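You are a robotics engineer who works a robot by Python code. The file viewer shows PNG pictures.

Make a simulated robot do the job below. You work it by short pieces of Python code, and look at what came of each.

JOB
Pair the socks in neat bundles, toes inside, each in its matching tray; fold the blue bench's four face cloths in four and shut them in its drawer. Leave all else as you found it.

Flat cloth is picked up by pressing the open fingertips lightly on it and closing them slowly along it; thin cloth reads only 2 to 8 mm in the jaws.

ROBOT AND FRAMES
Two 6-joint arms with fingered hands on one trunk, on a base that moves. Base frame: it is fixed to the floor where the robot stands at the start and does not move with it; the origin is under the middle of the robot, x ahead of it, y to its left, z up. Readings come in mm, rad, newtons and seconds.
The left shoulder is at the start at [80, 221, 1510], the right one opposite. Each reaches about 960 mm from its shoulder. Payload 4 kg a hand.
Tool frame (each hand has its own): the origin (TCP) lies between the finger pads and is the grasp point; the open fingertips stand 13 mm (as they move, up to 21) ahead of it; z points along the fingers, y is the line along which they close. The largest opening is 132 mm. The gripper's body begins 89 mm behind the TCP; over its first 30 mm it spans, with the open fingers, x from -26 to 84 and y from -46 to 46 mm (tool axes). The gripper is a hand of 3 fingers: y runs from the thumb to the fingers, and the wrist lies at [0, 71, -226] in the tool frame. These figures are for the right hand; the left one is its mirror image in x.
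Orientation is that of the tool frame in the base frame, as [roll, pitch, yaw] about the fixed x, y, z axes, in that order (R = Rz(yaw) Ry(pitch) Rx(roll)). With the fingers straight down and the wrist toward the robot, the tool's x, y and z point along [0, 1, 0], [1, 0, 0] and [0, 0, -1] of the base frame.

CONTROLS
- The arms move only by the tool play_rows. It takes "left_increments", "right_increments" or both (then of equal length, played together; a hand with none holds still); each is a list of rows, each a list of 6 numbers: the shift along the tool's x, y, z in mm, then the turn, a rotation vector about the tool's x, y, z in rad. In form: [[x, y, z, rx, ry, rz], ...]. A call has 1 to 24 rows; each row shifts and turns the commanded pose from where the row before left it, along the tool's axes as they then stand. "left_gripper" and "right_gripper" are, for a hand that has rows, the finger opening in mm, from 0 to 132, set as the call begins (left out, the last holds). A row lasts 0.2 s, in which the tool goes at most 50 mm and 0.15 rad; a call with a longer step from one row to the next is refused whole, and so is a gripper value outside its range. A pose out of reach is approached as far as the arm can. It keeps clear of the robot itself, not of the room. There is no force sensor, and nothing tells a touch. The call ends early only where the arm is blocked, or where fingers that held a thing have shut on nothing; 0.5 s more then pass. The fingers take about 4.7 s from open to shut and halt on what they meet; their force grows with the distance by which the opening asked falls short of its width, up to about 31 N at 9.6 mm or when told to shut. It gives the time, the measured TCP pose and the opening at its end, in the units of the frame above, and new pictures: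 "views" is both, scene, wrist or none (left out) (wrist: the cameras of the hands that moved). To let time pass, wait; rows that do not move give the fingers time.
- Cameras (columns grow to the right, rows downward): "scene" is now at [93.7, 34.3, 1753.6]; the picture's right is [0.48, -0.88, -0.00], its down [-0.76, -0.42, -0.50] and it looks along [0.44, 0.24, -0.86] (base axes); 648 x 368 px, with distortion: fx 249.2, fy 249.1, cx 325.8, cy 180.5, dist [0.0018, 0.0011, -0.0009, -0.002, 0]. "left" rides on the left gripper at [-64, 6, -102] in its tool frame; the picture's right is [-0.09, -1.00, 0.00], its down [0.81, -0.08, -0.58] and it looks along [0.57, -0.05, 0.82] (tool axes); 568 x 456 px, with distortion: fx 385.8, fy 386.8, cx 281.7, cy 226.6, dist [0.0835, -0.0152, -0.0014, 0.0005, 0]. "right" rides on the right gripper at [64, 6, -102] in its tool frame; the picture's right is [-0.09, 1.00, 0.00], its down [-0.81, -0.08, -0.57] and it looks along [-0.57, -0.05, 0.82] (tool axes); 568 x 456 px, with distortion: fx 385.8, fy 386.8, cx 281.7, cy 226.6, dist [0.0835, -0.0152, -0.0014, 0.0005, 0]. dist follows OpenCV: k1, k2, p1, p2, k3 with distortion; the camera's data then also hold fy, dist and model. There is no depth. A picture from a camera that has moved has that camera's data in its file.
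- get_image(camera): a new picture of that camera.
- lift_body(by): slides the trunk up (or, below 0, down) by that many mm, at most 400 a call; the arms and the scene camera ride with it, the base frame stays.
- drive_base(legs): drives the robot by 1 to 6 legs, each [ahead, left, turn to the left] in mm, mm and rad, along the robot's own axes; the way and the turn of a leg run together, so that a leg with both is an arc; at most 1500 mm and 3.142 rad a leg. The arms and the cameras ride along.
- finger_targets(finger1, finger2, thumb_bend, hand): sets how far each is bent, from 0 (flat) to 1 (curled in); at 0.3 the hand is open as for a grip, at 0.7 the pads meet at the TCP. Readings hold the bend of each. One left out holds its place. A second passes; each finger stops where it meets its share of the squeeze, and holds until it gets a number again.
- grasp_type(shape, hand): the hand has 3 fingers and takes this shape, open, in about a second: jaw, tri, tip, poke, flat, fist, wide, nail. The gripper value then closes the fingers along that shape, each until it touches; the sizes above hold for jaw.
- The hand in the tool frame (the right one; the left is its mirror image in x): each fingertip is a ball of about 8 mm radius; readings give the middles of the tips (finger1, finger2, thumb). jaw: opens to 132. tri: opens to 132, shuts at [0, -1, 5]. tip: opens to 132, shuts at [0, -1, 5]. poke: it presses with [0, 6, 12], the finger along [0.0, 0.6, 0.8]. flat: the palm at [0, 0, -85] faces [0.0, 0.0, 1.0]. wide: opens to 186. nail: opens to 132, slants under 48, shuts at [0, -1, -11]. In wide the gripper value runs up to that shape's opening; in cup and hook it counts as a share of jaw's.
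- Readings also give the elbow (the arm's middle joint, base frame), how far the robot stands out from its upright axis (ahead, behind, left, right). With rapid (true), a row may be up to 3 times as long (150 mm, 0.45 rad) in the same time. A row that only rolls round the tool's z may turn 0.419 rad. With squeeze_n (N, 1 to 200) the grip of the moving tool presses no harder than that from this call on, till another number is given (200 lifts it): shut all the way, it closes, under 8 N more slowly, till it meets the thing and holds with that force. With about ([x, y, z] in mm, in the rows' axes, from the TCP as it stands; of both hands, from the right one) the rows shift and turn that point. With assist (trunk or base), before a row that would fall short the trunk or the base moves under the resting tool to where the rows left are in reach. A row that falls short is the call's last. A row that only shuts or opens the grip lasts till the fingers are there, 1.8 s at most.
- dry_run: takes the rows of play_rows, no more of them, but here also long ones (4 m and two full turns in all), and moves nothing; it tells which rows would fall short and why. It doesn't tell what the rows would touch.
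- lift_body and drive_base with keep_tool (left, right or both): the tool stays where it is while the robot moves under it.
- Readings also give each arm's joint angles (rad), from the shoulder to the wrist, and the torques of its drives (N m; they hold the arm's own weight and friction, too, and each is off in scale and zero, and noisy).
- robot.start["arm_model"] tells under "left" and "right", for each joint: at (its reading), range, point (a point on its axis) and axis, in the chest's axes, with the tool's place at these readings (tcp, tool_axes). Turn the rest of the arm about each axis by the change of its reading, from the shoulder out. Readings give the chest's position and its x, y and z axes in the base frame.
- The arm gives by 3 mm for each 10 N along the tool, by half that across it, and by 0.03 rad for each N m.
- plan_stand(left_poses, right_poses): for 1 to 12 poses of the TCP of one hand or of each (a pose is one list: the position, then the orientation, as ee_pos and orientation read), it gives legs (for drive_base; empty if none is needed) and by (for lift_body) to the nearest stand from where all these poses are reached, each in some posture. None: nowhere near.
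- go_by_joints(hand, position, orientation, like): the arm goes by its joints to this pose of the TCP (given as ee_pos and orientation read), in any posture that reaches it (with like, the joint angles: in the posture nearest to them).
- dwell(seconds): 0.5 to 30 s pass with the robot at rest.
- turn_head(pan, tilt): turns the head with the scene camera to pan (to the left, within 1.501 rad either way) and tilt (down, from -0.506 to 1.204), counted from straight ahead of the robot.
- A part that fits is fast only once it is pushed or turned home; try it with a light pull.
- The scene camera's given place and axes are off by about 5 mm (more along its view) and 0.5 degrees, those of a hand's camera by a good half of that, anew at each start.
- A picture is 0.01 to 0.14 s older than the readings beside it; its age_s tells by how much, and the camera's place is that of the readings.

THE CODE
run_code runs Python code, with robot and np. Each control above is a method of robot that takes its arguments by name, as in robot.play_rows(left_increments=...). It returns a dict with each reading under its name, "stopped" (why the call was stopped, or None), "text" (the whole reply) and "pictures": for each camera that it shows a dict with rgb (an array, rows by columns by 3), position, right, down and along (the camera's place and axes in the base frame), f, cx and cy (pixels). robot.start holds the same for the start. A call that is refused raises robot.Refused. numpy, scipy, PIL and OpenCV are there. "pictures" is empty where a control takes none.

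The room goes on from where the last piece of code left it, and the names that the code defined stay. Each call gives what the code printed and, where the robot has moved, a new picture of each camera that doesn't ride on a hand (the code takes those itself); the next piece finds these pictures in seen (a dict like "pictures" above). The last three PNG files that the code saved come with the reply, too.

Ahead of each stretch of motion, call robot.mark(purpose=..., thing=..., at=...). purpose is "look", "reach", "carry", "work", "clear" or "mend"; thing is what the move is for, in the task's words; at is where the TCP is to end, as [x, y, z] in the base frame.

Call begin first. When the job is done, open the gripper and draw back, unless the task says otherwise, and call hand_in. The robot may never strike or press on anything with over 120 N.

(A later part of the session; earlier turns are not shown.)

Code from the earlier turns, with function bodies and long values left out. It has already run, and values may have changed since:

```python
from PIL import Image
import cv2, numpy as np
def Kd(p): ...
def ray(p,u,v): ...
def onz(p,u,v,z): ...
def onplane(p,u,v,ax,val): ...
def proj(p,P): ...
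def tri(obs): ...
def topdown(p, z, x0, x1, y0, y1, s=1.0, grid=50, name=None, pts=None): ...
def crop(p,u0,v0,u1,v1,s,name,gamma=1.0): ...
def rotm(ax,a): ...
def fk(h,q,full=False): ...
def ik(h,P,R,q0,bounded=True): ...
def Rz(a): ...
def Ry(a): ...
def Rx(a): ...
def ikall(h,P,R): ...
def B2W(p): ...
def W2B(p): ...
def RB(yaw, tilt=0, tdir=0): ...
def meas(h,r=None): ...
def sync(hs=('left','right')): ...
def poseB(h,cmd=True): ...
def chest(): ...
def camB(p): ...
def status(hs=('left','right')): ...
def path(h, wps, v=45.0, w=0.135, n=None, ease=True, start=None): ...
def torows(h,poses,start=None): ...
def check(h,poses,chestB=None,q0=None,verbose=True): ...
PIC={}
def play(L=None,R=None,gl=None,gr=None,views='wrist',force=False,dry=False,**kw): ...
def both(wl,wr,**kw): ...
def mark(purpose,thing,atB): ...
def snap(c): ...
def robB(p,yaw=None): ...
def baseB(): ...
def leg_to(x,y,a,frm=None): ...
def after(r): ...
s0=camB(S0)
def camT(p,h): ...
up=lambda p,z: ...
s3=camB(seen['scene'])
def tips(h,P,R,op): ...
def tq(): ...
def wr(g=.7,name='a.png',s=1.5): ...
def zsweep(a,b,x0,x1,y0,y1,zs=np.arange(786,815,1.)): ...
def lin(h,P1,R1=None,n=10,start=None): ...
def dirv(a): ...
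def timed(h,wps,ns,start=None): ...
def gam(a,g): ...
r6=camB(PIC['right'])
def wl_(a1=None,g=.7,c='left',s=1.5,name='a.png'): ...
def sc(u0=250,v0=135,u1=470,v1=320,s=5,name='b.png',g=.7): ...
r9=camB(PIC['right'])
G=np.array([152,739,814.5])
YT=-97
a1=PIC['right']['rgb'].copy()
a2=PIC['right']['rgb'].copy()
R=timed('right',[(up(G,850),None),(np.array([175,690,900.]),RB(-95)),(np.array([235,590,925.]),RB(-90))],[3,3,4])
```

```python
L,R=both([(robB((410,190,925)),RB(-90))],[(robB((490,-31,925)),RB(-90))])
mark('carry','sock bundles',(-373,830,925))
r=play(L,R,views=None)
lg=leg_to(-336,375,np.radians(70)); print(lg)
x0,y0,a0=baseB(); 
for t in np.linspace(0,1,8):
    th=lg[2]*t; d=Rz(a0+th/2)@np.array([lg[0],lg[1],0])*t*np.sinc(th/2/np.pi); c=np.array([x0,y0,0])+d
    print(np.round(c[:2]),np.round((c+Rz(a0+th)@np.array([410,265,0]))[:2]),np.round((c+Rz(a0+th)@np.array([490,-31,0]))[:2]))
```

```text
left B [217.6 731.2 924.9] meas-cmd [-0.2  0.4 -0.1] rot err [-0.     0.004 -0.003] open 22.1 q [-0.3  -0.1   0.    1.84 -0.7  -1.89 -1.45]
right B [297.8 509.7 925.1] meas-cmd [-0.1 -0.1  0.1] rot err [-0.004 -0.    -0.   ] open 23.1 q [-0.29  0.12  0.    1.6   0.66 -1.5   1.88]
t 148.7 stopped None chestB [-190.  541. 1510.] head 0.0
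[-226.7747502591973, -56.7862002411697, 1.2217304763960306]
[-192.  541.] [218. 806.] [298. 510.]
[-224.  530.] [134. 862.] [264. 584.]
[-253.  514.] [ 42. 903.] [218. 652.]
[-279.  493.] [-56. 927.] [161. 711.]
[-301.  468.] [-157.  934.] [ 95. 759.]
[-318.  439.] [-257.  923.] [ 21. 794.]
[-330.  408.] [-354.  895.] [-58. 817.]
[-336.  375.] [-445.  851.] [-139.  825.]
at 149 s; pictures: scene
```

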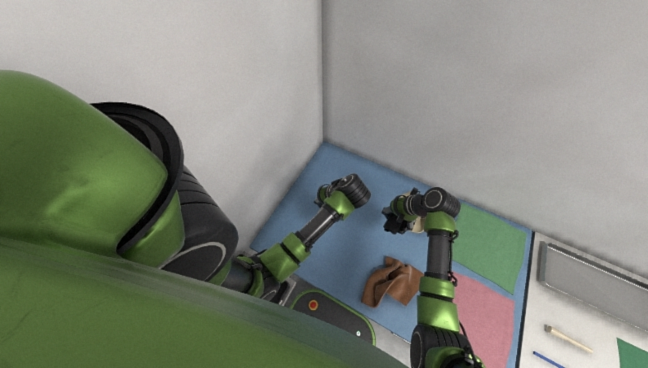

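```python
l1_=leg_to(-270,405,np.radians(28)); l2_=leg_to(-336,365,np.radians(70),frm=(-270,405,np.radians(28)))
def sim(legs,ptsR):
    x0,y0,a0=baseB(); out=[]
    for lg in legs:
        for t in np.linspace(0,1,12):
            th=lg[2]*t; d=Rz(a0+th/2)@np.array([lg[0],lg[1],0])*t*np.sinc(th/2/np.pi); c=np.array([x0,y0,0])+d
            out.append([(c+Rz(a0+th)@np.array([*p,0]))[:2] for p in ptsR])
        x0,y0,a0=c[0],c[1],a0+th
    o=np.array(out); return o.min(0),o.max(0)
print(sim([l1_,l2_],[(465,255),(550,40),(280,260),(280,-260)]))
after(robot.drive_base(legs=[l1_,l2_]))
s10=camB(PIC['scene']); crop(s10,200,100,600,368,4,'a.png',gamma=.8)
snap('left');snap('right'); wr(name='b.png',s=1)
```

```text
(array([[-416.582,  795.81 ],
       [-185.477,  580.81 ],
       [-484.554,  717.039],
       [   4.086,  280.81 ]]), array([[272.841, 911.974],
       [357.841, 895.512],
       [ 87.841, 803.033],
       [ 99.288, 539.189]]))
base [-334.238  364.935    1.218]
left B [-371.2  816.6  924.8] meas-cmd [0. 0. 0.] rot err [0. 0. 0.] open 22.1 q [-0.3  -0.1   0.    1.83 -0.7  -1.89 -1.45]
right B [-135.8  814.   924.5] meas-cmd [0. 0. 0.] rot err [0. 0. 0.] open 23.1 q [-0.29  0.12  0.    1.59  0.66 -1.5   1.88]
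t 164.8 stopped None chestB [-334.  368. 1510.] head 1.218
at 167 s; pictures: scene, a.png, b.png
```

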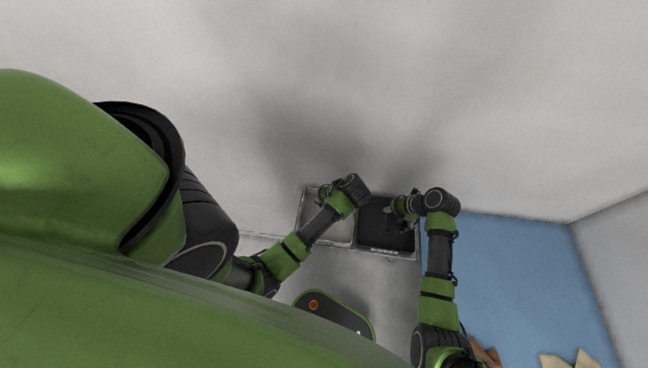

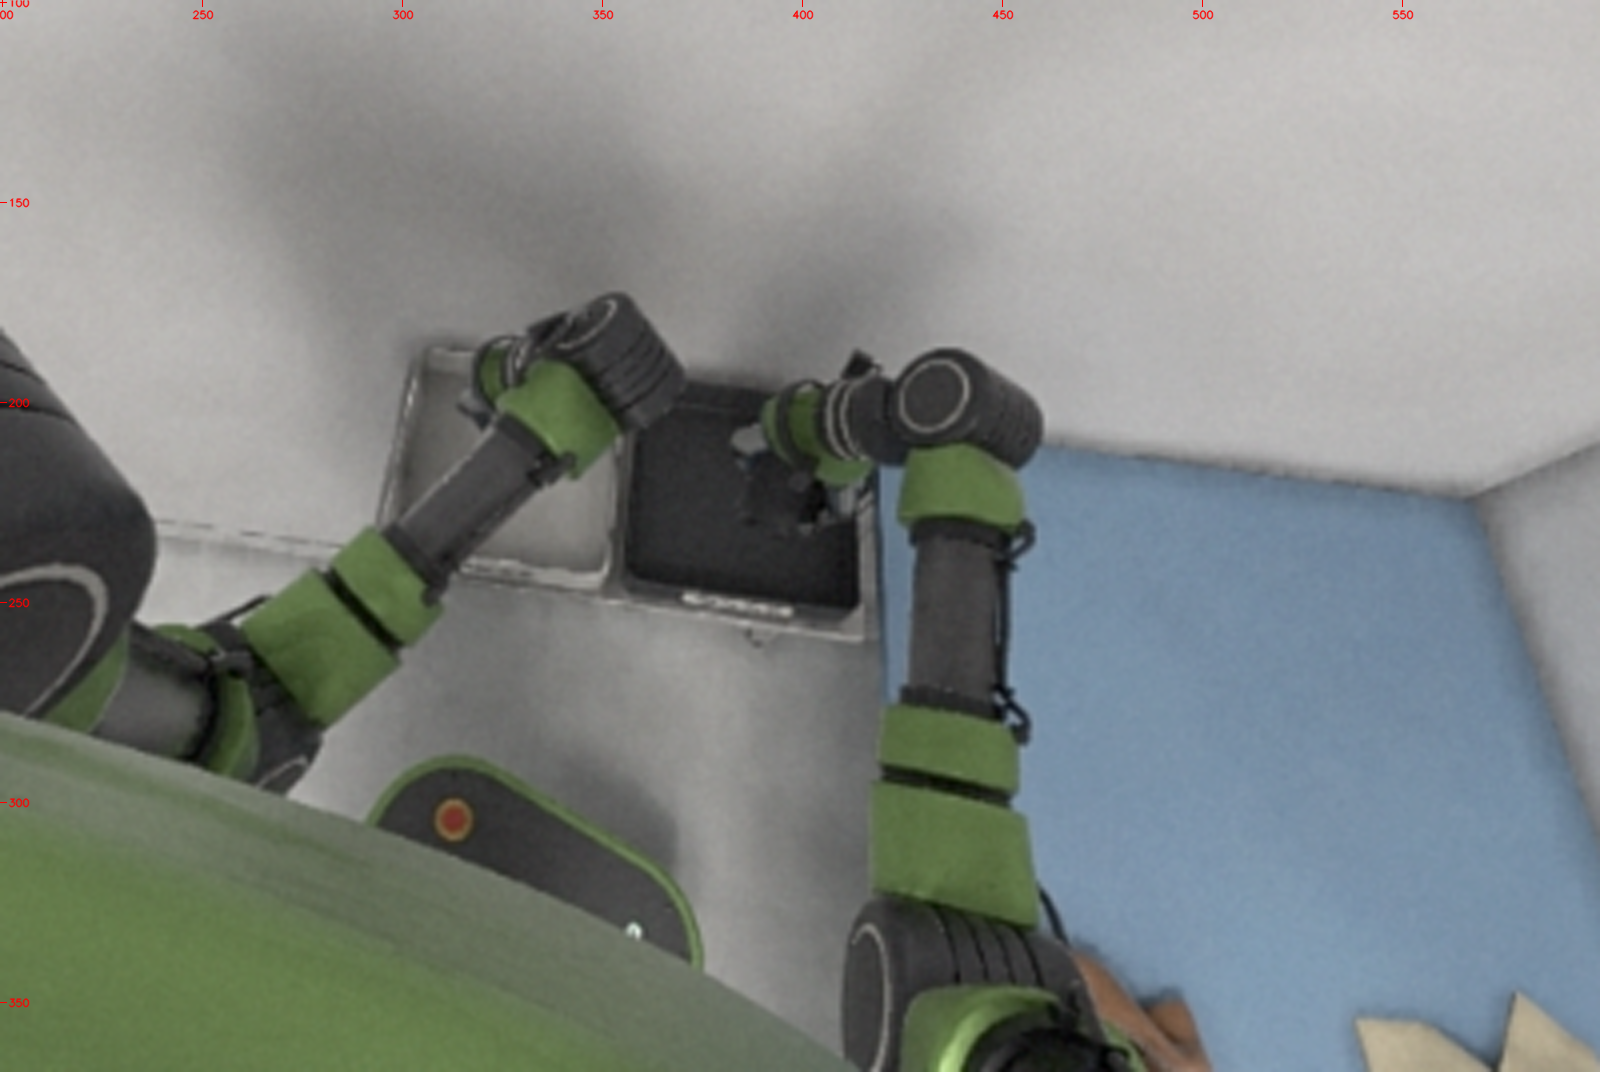

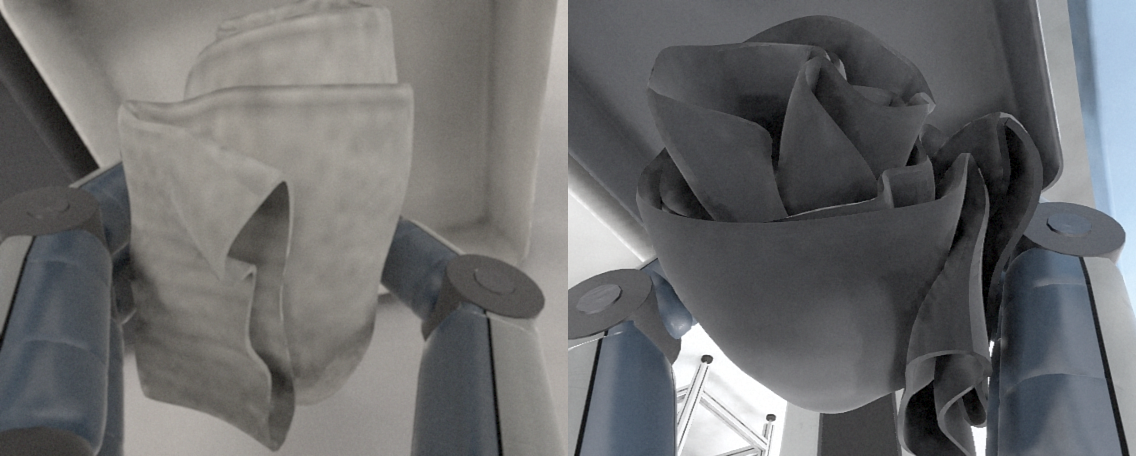

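```python
topdown(s10,848,-540,40,680,1000,s=2,grid=40,name='a.png',pts=[(-373,842),(-152,842)]);
print(onz(camB(PIC['left']),527,262,848),onz(camB(PIC['right']),1055-568,185,848))
```

```text
[-486.792  936.519  848.   ] [-55.531 734.768 848.   ]
at 167 s; pictures: a.png
```

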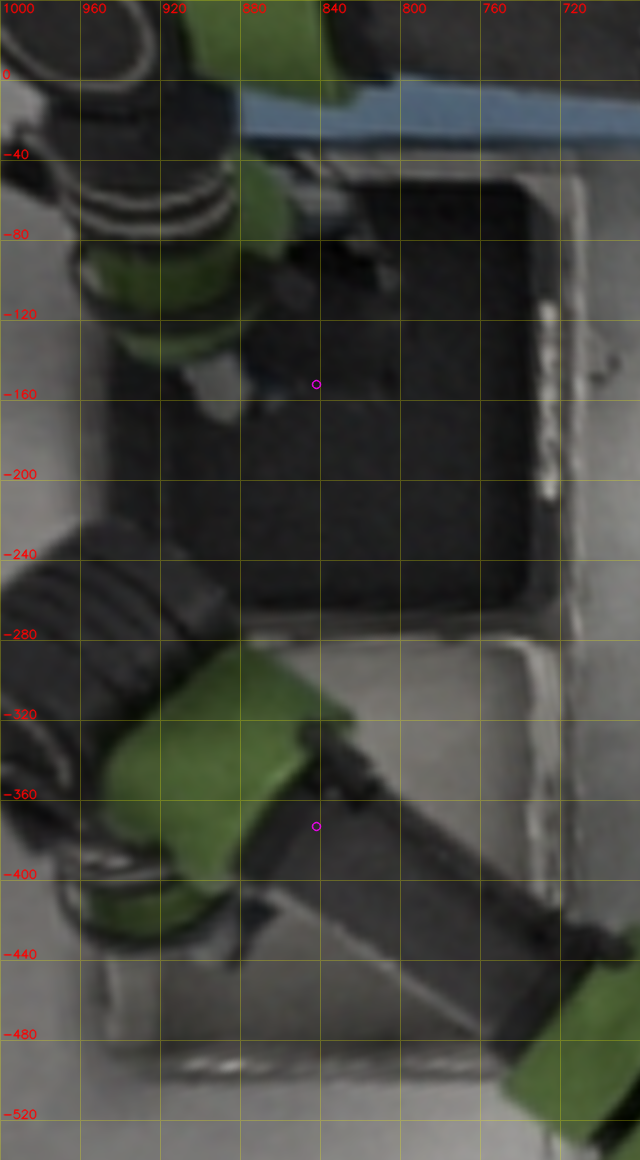

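```python
WL=np.array([-384,836,819.]); KR=np.array([-158,836,819.])
L=timed('left',[(up(WL,890),RB(-20)),(up(WL,835),None),(WL,None)],[3,2,2]); R=timed('right',[(up(KR,890),RB(-20)),(up(KR,835),None),(KR,None)],[3,2,2])
mark('carry','sock bundles',WL)
r=play(L,R,views=None)
mark('clear','sock bundles',up(WL,930))
L=lin('left',WL,n=14); R=lin('right',KR,n=14)
r=play(L,R,gl=104,gr=112); wr(name='b.png',s=1)
L=timed('left',[(up(WL,870),None),(up(WL,930)+[0,-25,0],None)],[3,3]); R=timed('right',[(up(KR,870),None),(up(KR,930)+[0,-10,0],None)],[3,3])
r=play(L,R); wr()
```

```text
left B [-383.9  835.6  819.7] meas-cmd [ 0.1 -0.4  0.7] rot err [-0.003 -0.     0.   ] open 22.1 q [-0.24 -0.05  0.    1.47 -0.67 -1.61 -1.3 ]
right B [-157.8  835.7  819.4] meas-cmd [ 0.2 -0.3  0.4] rot err [-0.001 -0.003 -0.005] open 23.1 q [-0.34  0.22  0.    1.15  0.7  -1.2   1.7 ]
t 169.8 stopped None chestB [-334.  368. 1510.] head 1.218
left B [-383.8  835.8  819.6] meas-cmd [ 0.2 -0.2  0.6] rot err [-0.003 -0.     0.   ] open 104.0 q [-0.24 -0.05  0.    1.47 -0.67 -1.61 -1.29]
right B [-157.7  835.6  819.1] meas-cmd [ 0.3 -0.4  0.1] rot err [-0.001 -0.003 -0.005] open 111.9 q [-0.34  0.22  0.    1.15  0.7  -1.2   1.7 ]
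t 173.8 stopped None chestB [-334.  368. 1510.] head 1.218
left B [-384.1  810.2  929.9] meas-cmd [-0.1 -0.8 -0.1] rot err [-0.002  0.     0.   ] open 104.0 q [-0.28 -0.13  0.    1.88 -0.71 -1.89 -1.47]
right B [-157.7  825.2  929.9] meas-cmd [ 0.3 -0.8 -0.1] rot err [-0.001 -0.003 -0.007] open 111.9 q [-0.34  0.14  0.    1.57  0.65 -1.47  1.92]
t 175.6 stopped None chestB [-334.  368. 1510.] head 1.218
at 176 s; pictures: scene, b.png, a.png
```

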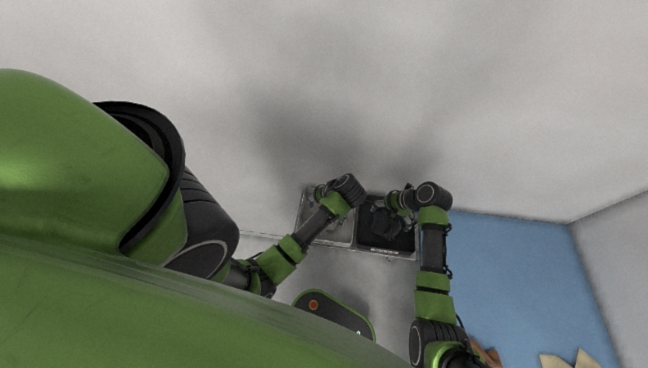

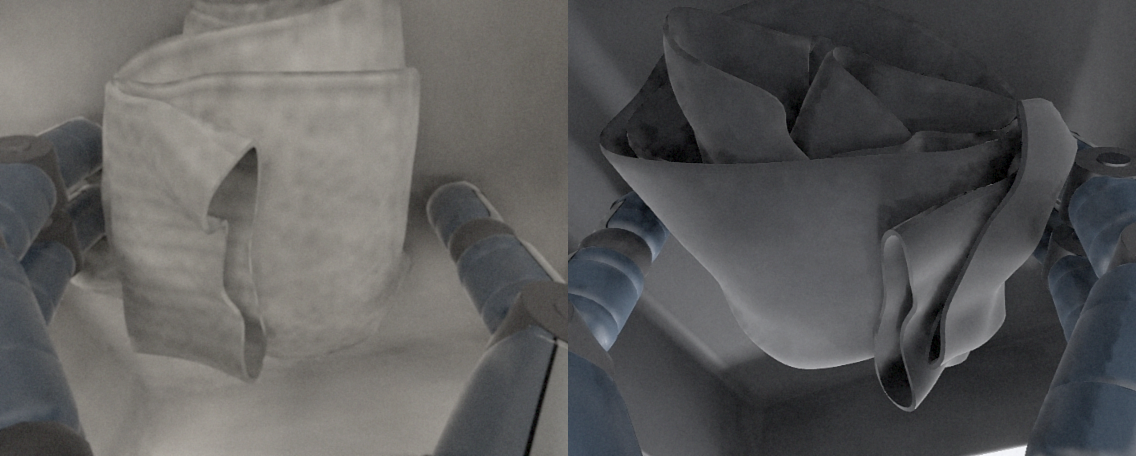

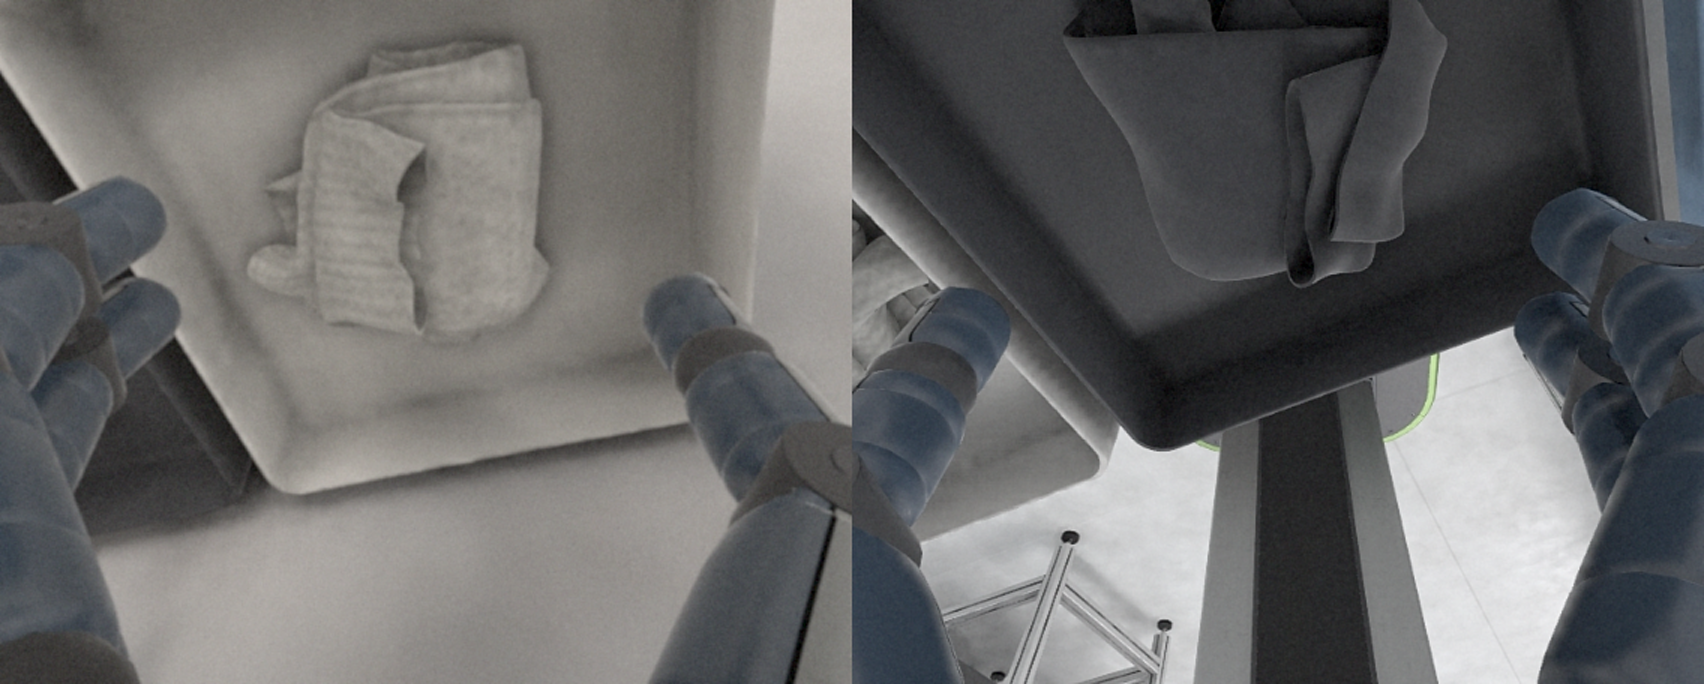

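```python
topdown(s3,801,-40,620,-20,560,s=1.6,grid=50,name='a.png')
qN=[-.3,.3,0,1.3,-.3,-1.0,-2.5]; qP=[0,.3,0,1.3,.4,-1.0,2.5]
seq=lambda y,yaw:[(np.array([330,y,815.]),RB(yaw)),(np.array([250,y,815.]),RB(yaw)),(np.array([150,y,900.]),RB(yaw,12,0)),(np.array([72,y,830.]),RB(yaw,28,0)),(np.array([20,y,880.]),RB(yaw,28,0))]
for name,c,yl,yr,ql,qr in [('asym',(-300,400,1420,0),-178,-176,qN,qP),('asym2',(-260,380,1460,0),-178,-170,qN,qP),('sym',(-300,160,1480,0),-172,172,qN,qN)]:
    print(name)
    for h,y,yaw,q0 in (('left',272,yl,ql),('right',52,yr,qr)):
        for ps in seq(y,yaw):
            w,m,q=check(h,[ps],chestB=c,q0=q0,verbose=False); q0=q
            print('  ',h,ps[0],'err %.1f margin %.2f'%(w,m),np.round(q,2),'elbow',np.round(fk(h,q,True)[2][3]))
```

```text
asym
   left [330. 272. 815.] err 0.0 margin 0.58 [-0.63  0.71  0.    0.61 -0.57 -0.83 -2.19] elbow [ 299.   59. -259.]
   left [250. 272. 815.] err 0.0 margin 0.78 [-0.72  0.44  0.    1.08 -0.53 -1.04 -2.23] elbow [ 224.   93. -323.]
   left [150. 272. 900.] err 0.0 margin 0.71 [-0.94  0.15  0.    1.68 -0.74 -1.29 -2.16] elbow [ 133.  144. -365.]
   left [ 72. 272. 830.] err 0.0 margin 0.64 [-1.23 -0.02  0.    1.56 -1.18 -1.26 -1.65] elbow [  89.  190. -375.]
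   left [ 20. 272. 880.] err 0.0 margin 0.50 [-1.36 -0.06  0.    1.75 -1.16 -1.45 -1.73] elbow [  81.  206. -376.]
   right [330.  52. 815.] err 0.0 margin 0.29 [ 0.27  0.33  0.    1.24  0.27 -0.92  2.71] elbow [ 229. -263. -342.]
   right [250.  52. 815.] err 0.0 margin 0.32 [ 0.32  0.11  0.    1.54  0.29 -1.01  2.68] elbow [ 152. -246. -368.]
   right [150.  52. 900.] err 0.0 margin 0.47 [ 0.47 -0.24  0.    2.09  0.47 -1.07  2.54] elbow [  32. -198. -373.]
   right [ 72.  52. 830.] err 0.0 margin 0.60 [ 0.81 -0.52  0.    1.97  1.17 -0.86  1.71] elbow [ -28. -111. -344.]
   right [ 20.  52. 880.] err 0.0 margin 0.40 [ 1.06 -0.63  0.    2.17  1.16 -1.13  1.69] elbow [ -16.  -56. -325.]
asym2
   left [330. 272. 815.] err 0.0 margin 0.73 [-0.64  0.55  0.    0.77 -0.57 -0.83 -2.18] elbow [ 261.   83. -298.]
   left [250. 272. 815.] err 0.0 margin 0.84 [-0.74  0.32  0.    1.14 -0.56 -1.   -2.17] elbow [ 192.  116. -343.]
   left [150. 272. 900.] err 0.0 margin 0.75 [-0.99  0.04  0.    1.7  -0.78 -1.26 -2.05] elbow [ 106.  177. -373.]
   left [ 72. 272. 830.] err 0.0 margin 0.55 [-1.32 -0.08  0.    1.5  -1.21 -1.3  -1.5 ] elbow [  80.  212. -376.]
   left [ 20. 272. 880.] err 0.0 margin 0.40 [-1.47 -0.13  0.    1.7  -1.18 -1.5  -1.58] elbow [  77.  230. -376.]
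   right [330.  52. 815.] err 0.0 margin 0.44 [ 0.26  0.22  0.    1.28  0.36 -0.88  2.56] elbow [ 193. -253. -357.]
   right [250.  52. 815.] err 0.0 margin 0.48 [ 0.32  0.01  0.    1.54  0.38 -0.95  2.52] elbow [ 116. -234. -375.]
   right [150.  52. 900.] err 0.0 margin 0.49 [ 0.5  -0.36  0.    2.07  0.59 -1.    2.32] elbow [  -7. -175. -364.]
   right [ 72.  52. 830.] err 0.0 margin 0.58 [ 0.94 -0.58  0.    1.87  1.28 -1.    1.4 ] elbow [ -24.  -82. -335.]
   right [ 20.  52. 880.] err 0.0 margin 0.47 [ 1.29 -0.68  0.    2.07  1.21 -1.35  1.38] elbow [  20.  -24. -315.]
sym
   left [330. 272. 815.] err 0.0 margin 0.42 [-0.24  0.36  0.    1.02 -0.36 -0.75 -2.58] elbow [ 241.  180. -337.]
   left [250. 272. 815.] err 0.0 margin 0.44 [-0.29  0.12  0.    1.35 -0.36 -0.85 -2.56] elbow [ 157.  197. -367.]
   left [150. 272. 900.] err 0.0 margin 0.60 [-0.43 -0.27  0.    1.94 -0.54 -0.92 -2.4 ] elbow [  22.  246. -371.]
   left [ 72. 272. 830.] err 0.0 margin 0.66 [-0.75 -0.49  0.    1.77 -1.31 -0.8  -1.46] elbow [ -27.  318. -348.]
   left [ 20. 272. 880.] err 0.0 margin 0.53 [-1.01 -0.62  0.    1.99 -1.24 -1.07 -1.47] elbow [ -22.  379. -326.]
   right [330.  52. 815.] err 0.0 margin 0.44 [-0.25  0.37  0.    1.01 -0.37 -0.75 -2.56] elbow [ 242. -180. -336.]
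   right [250.  52. 815.] err 0.0 margin 0.45 [-0.3   0.12  0.    1.34 -0.37 -0.85 -2.55] elbow [ 158. -197. -367.]
   right [150.  52. 900.] err 0.0 margin 0.62 [-0.45 -0.26  0.    1.93 -0.55 -0.93 -2.38] elbow [  24. -247. -372.]
   right [ 72.  52. 830.] err 0.0 margin 0.67 [-0.77 -0.48  0.    1.76 -1.31 -0.82 -1.46] elbow [ -23. -320. -350.]
   right [ 20.  52. 880.] err 0.0 margin 0.54 [-1.03 -0.61  0.    1.98 -1.23 -1.09 -1.47] elbow [ -17. -379. -329.]
at 176 s; pictures: a.png
```

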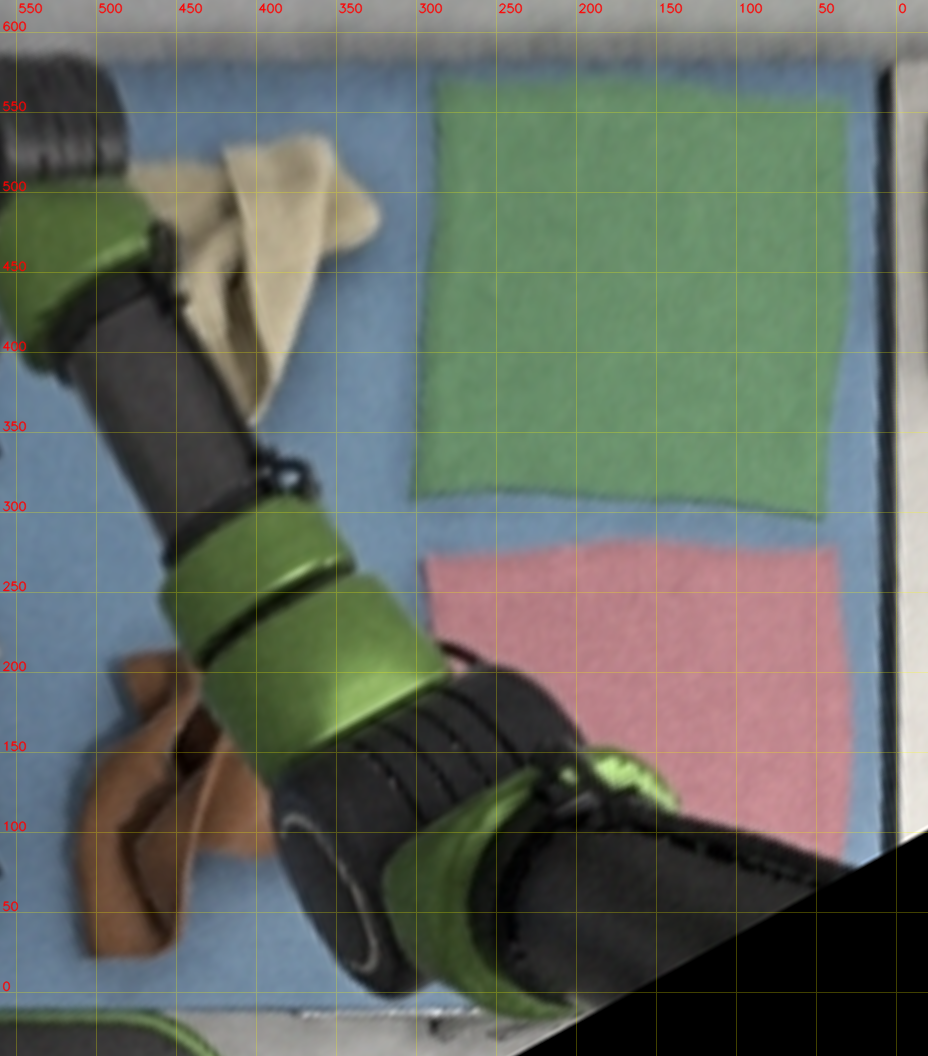

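```python
lg=leg_to(-330,165,0); print(lg, sim([lg],[(470,270),(280,-180),(250,-250),(-215,-125),(-290,260),(-290,-260)]))
mark('reach','pink face cloth',(250,160,930))
after(robot.drive_base(legs=[lg]))
after(robot.turn_head(pan=0.1,tilt=1.1))
s11=camB(PIC['scene']); crop(s11,100,60,560,368,3,'a.png',gamma=.9)
snap('left');snap('right'); wr(name='b.png',s=1)
```

```text
[-118.05980516711696, -177.16476137076882, -1.218] (array([[-425.213,  435.   ],
       [ -68.577,  -15.   ],
       [ -80.   ,  -85.   ],
       [-545.   ,   29.453],
       [-693.19 ,  182.632],
       [-620.   , -122.625]]), array([[ 140.   ,  899.279],
       [  32.05 ,  565.495],
       [  49.816,  513.157],
       [-291.224,  119.986],
       [-620.   ,  425.   ],
       [-190.453,    2.96 ]]))
base [-327.517  168.04     0.007]
left B [ 70.3 369.1 929.4] meas-cmd [0. 0. 0.] rot err [0. 0. 0.] open 104.0 q [-0.28 -0.13  0.    1.88 -0.71 -1.89 -1.47]
right B [163.9 162.5 929.9] meas-cmd [0. 0. 0.] rot err [0. 0. 0.] open 111.9 q [-0.34  0.14  0.    1.57  0.65 -1.47  1.92]
t 179.2 stopped None chestB [-326.  167. 1510.] head 0.007
base [-327.602  167.926    0.007]
left B [ 69.8 368.5 929.7] meas-cmd [0. 0. 0.] rot err [0. 0. 0.] open 104.0 q [-0.28 -0.13  0.    1.88 -0.71 -1.89 -1.47]
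right B [163.2 161.8 930. ] meas-cmd [0. 0. 0.] rot err [0. 0. 0.] open 111.9 q [-0.34  0.14  0.    1.57  0.65 -1.47  1.92]
t 180.5 stopped None chestB [-327.  166. 1510.] head 0.007
at 180 s; pictures: scene, a.png, b.png
```

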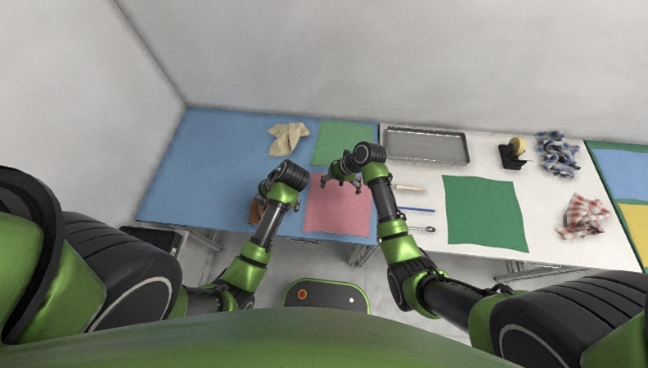

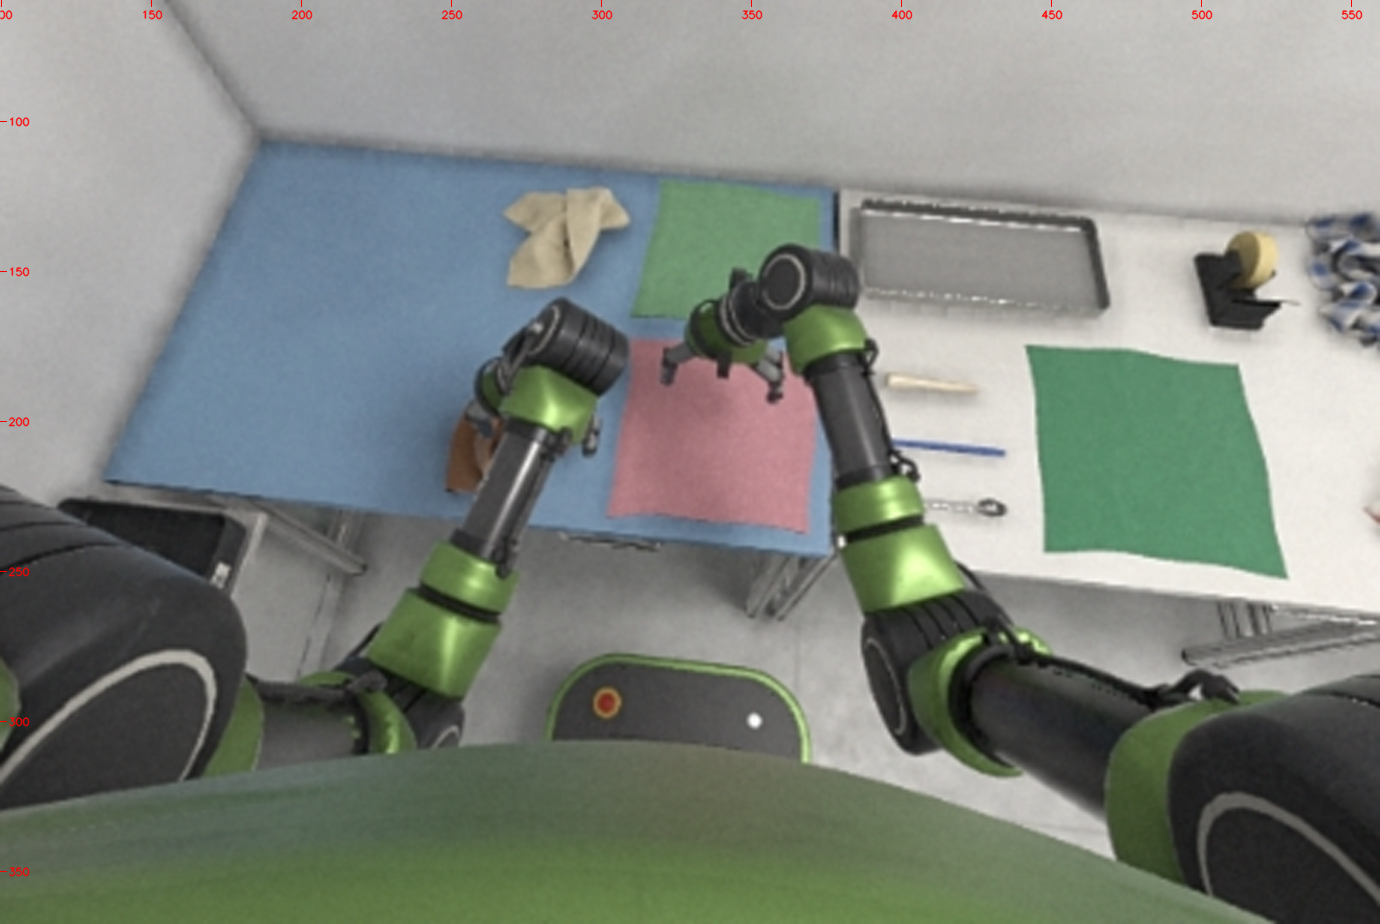

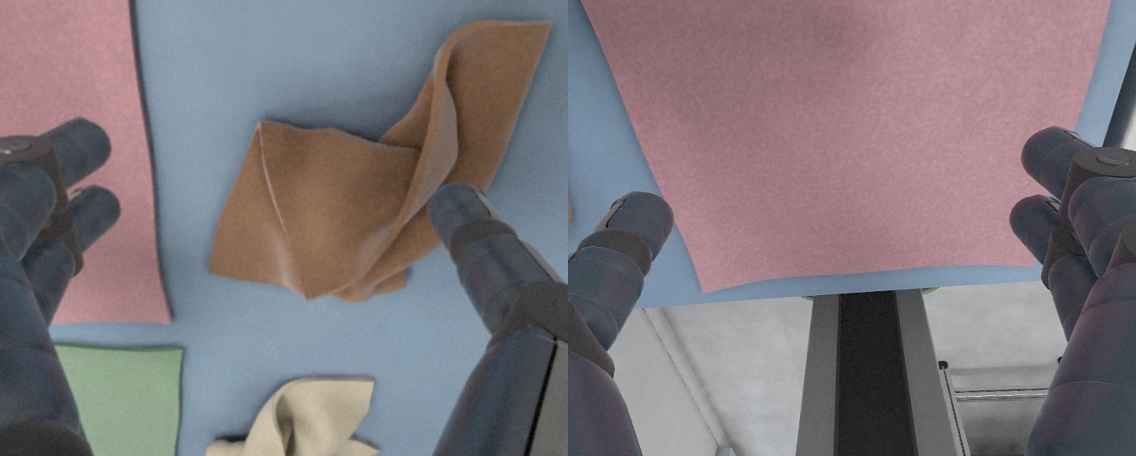

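```python
lb1=camB(PIC['left']); rb1=camB(PIC['right'])
print('far-left',onz(lb1,171,323,802),'green near-left',onz(lb1,183,349,802),'near-left',onz(rb1,135,293,802), onz(s11,302.5,231.5,802),'near-right',onz(s11,368.7,236.5,802))
print('brown A',onz(lb1,209,273,802),'C',onz(lb1,552,22,802))
a=topdown(s11,801,-40,620,-20,560,s=1.3,grid=50); b=topdown(rb1,801,-40,620,-20,560,s=1.3,grid=50)
Image.fromarray(np.hstack([a,b])).save('a.png')
wr_=[(np.array([165,90,925.]),RB(-55,12,0)),(np.array([185,50,920.]),RB(0,28,0)),(np.array([205,40,915.]),RB(60,14,0)),(np.array([228,45,900.]),RB(120,0,0)),(np.array([246,55,885.]),RB(174))]
wl=[(np.array([150,350,925.]),RB(-125)),(np.array([246,275,885.]),RB(-174))]
R=path('right',wr_,w=.145); L=path('left',wl,n=24); L=[poseB('left')]*(len(R)-24)+L
play(L,R,dry=True)
```

```text
far-left [277.81  292.141 802.   ] green near-left [311.984 301.216 802.   ] near-left [ 10.036 294.746 802.   ] [ 16.452 289.978 802.   ] near-right [ 23.793  34.914 802.   ]
brown A [216.656 324.849 802.   ] C [ 25.568 501.739 802.   ]
 check left n 34 err 0.0 margin 0.12 (j5) jump 0.06 qend [-0.28  0.17  0.    1.41 -0.3  -0.94 -2.67]
 check right n 34 err 2.3 margin 0.00 (j5) jump 0.16 qend [-0.27  0.16  0.    1.42 -0.3  -0.94 -2.67]
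at 180 s; pictures: a.png
```

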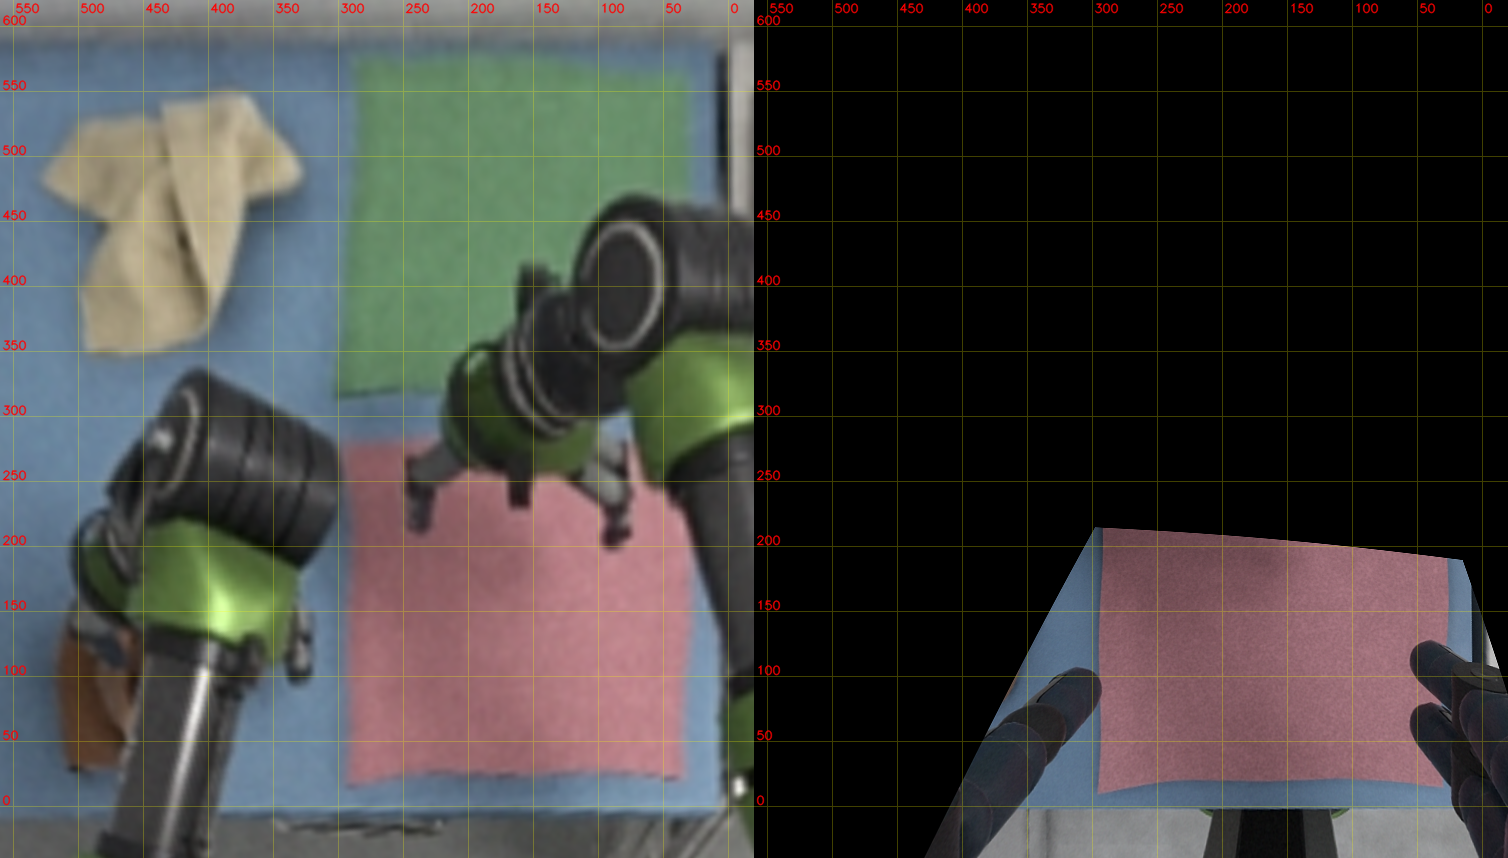

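```python
wr_=[(np.array([175,90,920.]),RB(-55,18,0)),(np.array([200,50,912.]),RB(0,32,0)),(np.array([215,40,908.]),RB(60,20,0)),(np.array([232,45,895.]),RB(120,0,0)),(np.array([248,56,880.]),RB(178))]
wl=[(np.array([160,350,925.]),RB(-130)),(np.array([248,272,880.]),RB(-178))]
R=path('right',wr_,w=.145); L=path('left',wl,n=len(R))
play(L,R,dry=True)
print(robot.dry_run(left_increments=torows('left',L[:24]),right_increments=torows('right',R[:24]))['text'][:300])
mark('reach','pink face cloth',(248,272,815))
r=play(L,R,gl=34,gr=34); wr(g=.9)
```

```text
check left n 35 err 0.0 margin 0.14 (j5) jump 0.05 qend [-0.27  0.17  0.    1.39 -0.25 -0.9  -2.75]
 check right n 35 err 0.0 margin 0.09 (j5) jump 0.17 qend [-0.26  0.17  0.    1.4  -0.24 -0.9  -2.76]
every row is in reach
left fingertips at the last pose, as now bent (base frame): [[808.0, 356.0, 908.0], [816.0, 334.0, 908.0], [926.0, 387.0, 909.0]]
right fingertips at the last pose, as now bent (base frame): [[844.0, 148.0, 897.0], [868.0, 146.0, 900.0], [849.0, 18.0, 896.0]]
left B [247.8 271.1 879.5] meas-cmd [-0.2 -0.9 -0.5] rot err [ 0.002  0.002 -0.003] open 33.3 q [-0.28  0.17  0.    1.4  -0.25 -0.9  -2.75]
right B [248.7  55.6 880.2] meas-cmd [ 0.7 -0.4  0.2] rot err [ 0.     0.002 -0.001] open 32.6 q [-0.26  0.16  0.    1.41 -0.24 -0.91 -2.76]
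t 188.8 stopped None chestB [-326.  166. 1510.] head 0.007
at 189 s; pictures: scene, a.png
```

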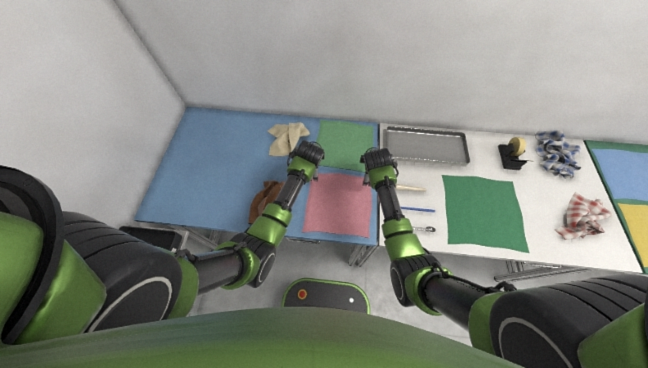

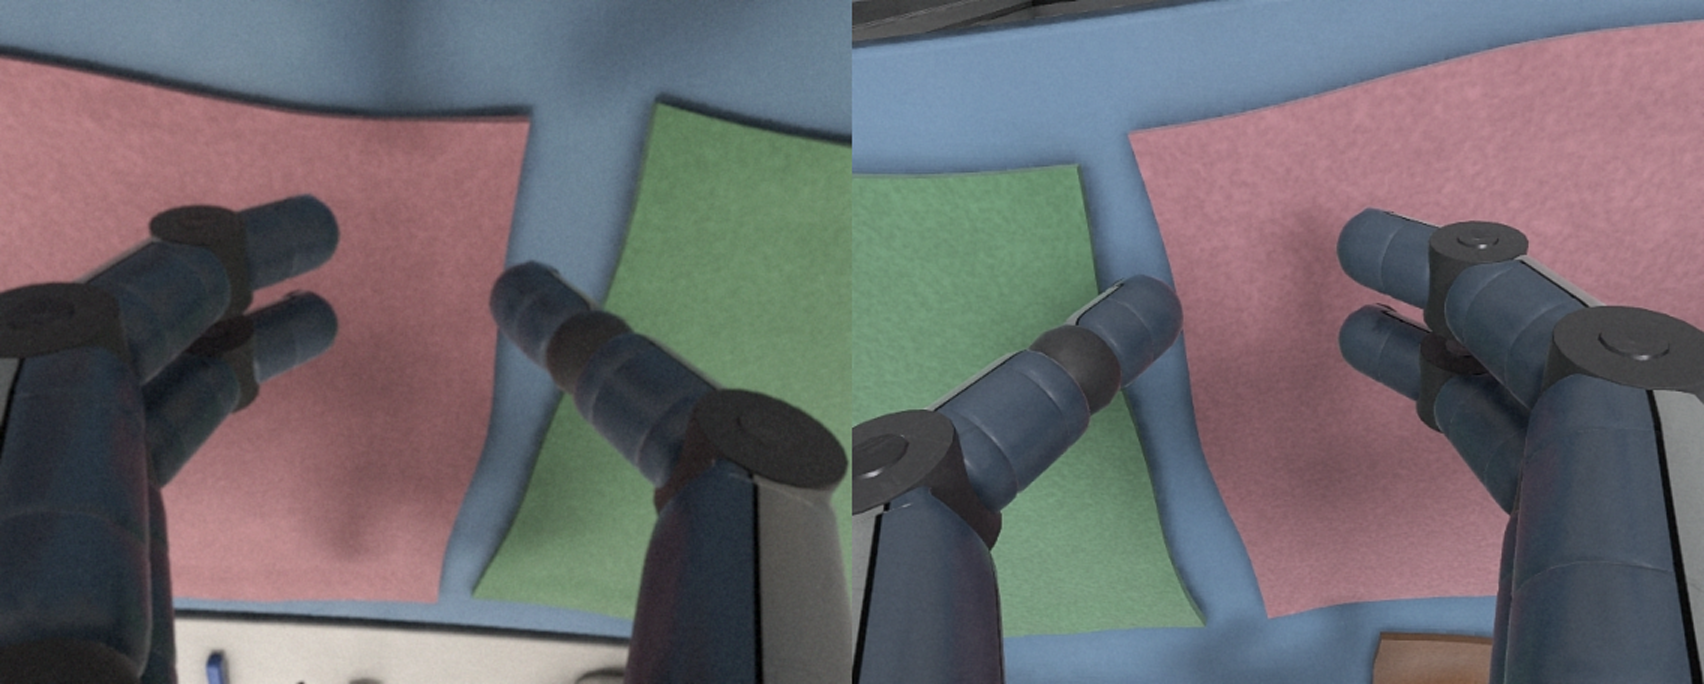

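```python
def px(c,u,v,s=1.5):
    # pixel of the side-by-side wrist picture -> pixel of camera c
    return ((u-(568*s if c=='right' else 0)+.5)/s-.5,(v+.5)/s-.5)
l=camB(PIC['left']); r_=camB(PIC['right']); s12=camB(seen['scene'])
print(tri([(l,*px('left',530,123)),(lb1,171,323)]), tri([(l,*px('left',530,123)),(r_,*px('right',1268,617))]), tri([(l,*px('left',437,601)),(r_,*px('right',1129,134))]))
FL=onz(l,*px('left',530,123),802); FR=onz(r_,*px('right',1129,134),802); print(FL,FR)
print('green',onz(l,*px('left',657,103),802),onz(r_,*px('right',1077,165),802))
def mosaic(cams,z,x0,x1,y0,y1,s=2,grid=20,name='a.png',pts=None,g=1):
    ims=[topdown(c,z,x0,x1,y0,y1,s=s,grid=grid,pts=pts) for c in cams]; Image.fromarray(gam(np.hstack(ims),g)).save(name)
mosaic([rb1,s12],802,-20,340,0,330,s=2.2)
```

```text
(array([277.377, 291.598, 802.481]), [array([ 0.3, -1.6]), array([-0.8,  0. ])]) (array([279.338, 292.115, 808.286]), [array([7.1, 1.4]), array([ 3.7, -1.1])]) (array([287.609,  36.645, 801.948]), [array([2.9, 1. ]), array([ 5.5, -1. ])])
[277.468 290.804 802.   ] [290.162  36.758 802.   ]
green [312.377 300.161 802.   ] [308.691  43.94  802.   ]
at 189 s; pictures: a.png
```

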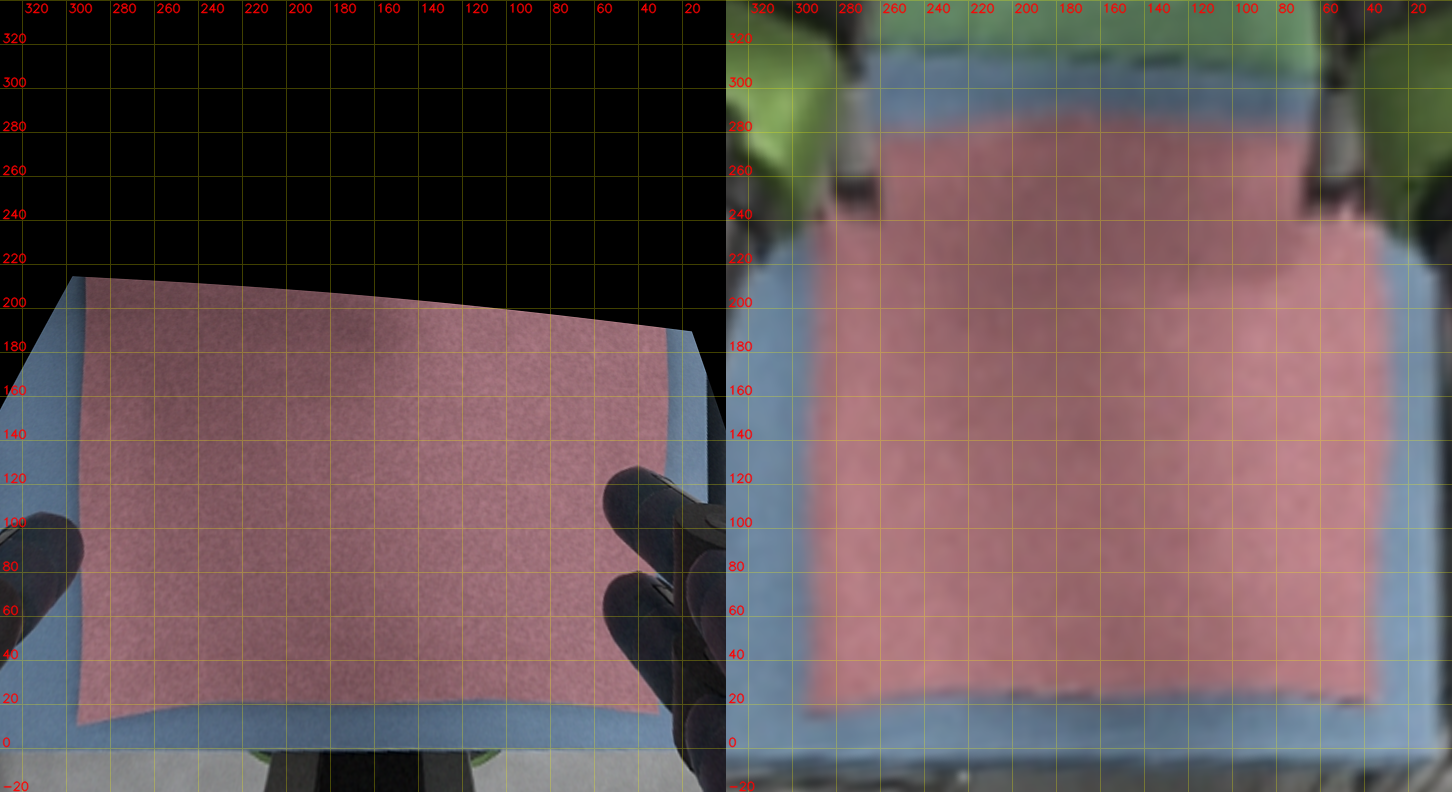

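```python
GL=np.array([245,267,813.]); GR=np.array([252,60,813.]); YL=-179; YR=179
L=timed('left',[(up(GL,828),RB(YL)),(GL,RB(YL))],[3,3]); R=timed('right',[(up(GR,828),RB(YR)),(GR,RB(YR))],[3,3])
r=play(L,R); wr(g=.9,name='b.png',s=1.2)
GL2=GL+[-13,0,0]; GR2=GR+[-13,0,0]
L=lin('left',GL2,n=7); R=lin('right',GR2,n=7); L+=[L[-1]]*2; R+=[R[-1]]*2
mark('work','pink face cloth',GL2)
r=play(L,R,gl=0,gr=0); tq(); wr(g=.9)
```

```text
left B [245.2 265.9 816.6] meas-cmd [ 0.2 -1.1  3.6] rot err [ 0.004 -0.004 -0.002] open 34.0 q [-0.29  0.21  0.    1.15 -0.3  -0.7  -2.68]
right B [252.2  59.6 816.7] meas-cmd [ 0.2 -0.4  3.7] rot err [-0.    -0.004  0.   ] open 33.3 q [-0.26  0.22  0.    1.14 -0.28 -0.7  -2.7 ]
t 190.5 stopped None chestB [-329.  166. 1510.] head 0.007
left B [233.9 264.8 816.3] meas-cmd [ 1.9 -2.2  3.3] rot err [ 0.    -0.009 -0.002] open 0.3 q [-0.3   0.17  0.    1.2  -0.3  -0.71 -2.67]
right B [241.1  61.  816.8] meas-cmd [2.1 1.  3.8] rot err [ 0.003 -0.004 -0.002] open 0.0 q [-0.27  0.18  0.    1.19 -0.28 -0.71 -2.7 ]
t 193.0 stopped None chestB [-328.  166. 1510.] head 0.007
tq [1.61, 8.24, -1.22, 3.5, -0.31, -0.26, -0.27] [0.98, 8.06, -0.24, 4.44, -0.71, -0.25, 0.07]
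tips [[-11.0, 1.8, 4.0], [12.2, 2.1, 4.4], [0.1, -10.8, 2.8]] [[11.9, 5.1, 5.1], [-12.0, 3.3, 3.8], [-0.1, -10.3, 4.6]]
at 193 s; pictures: scene, b.png, a.png
```

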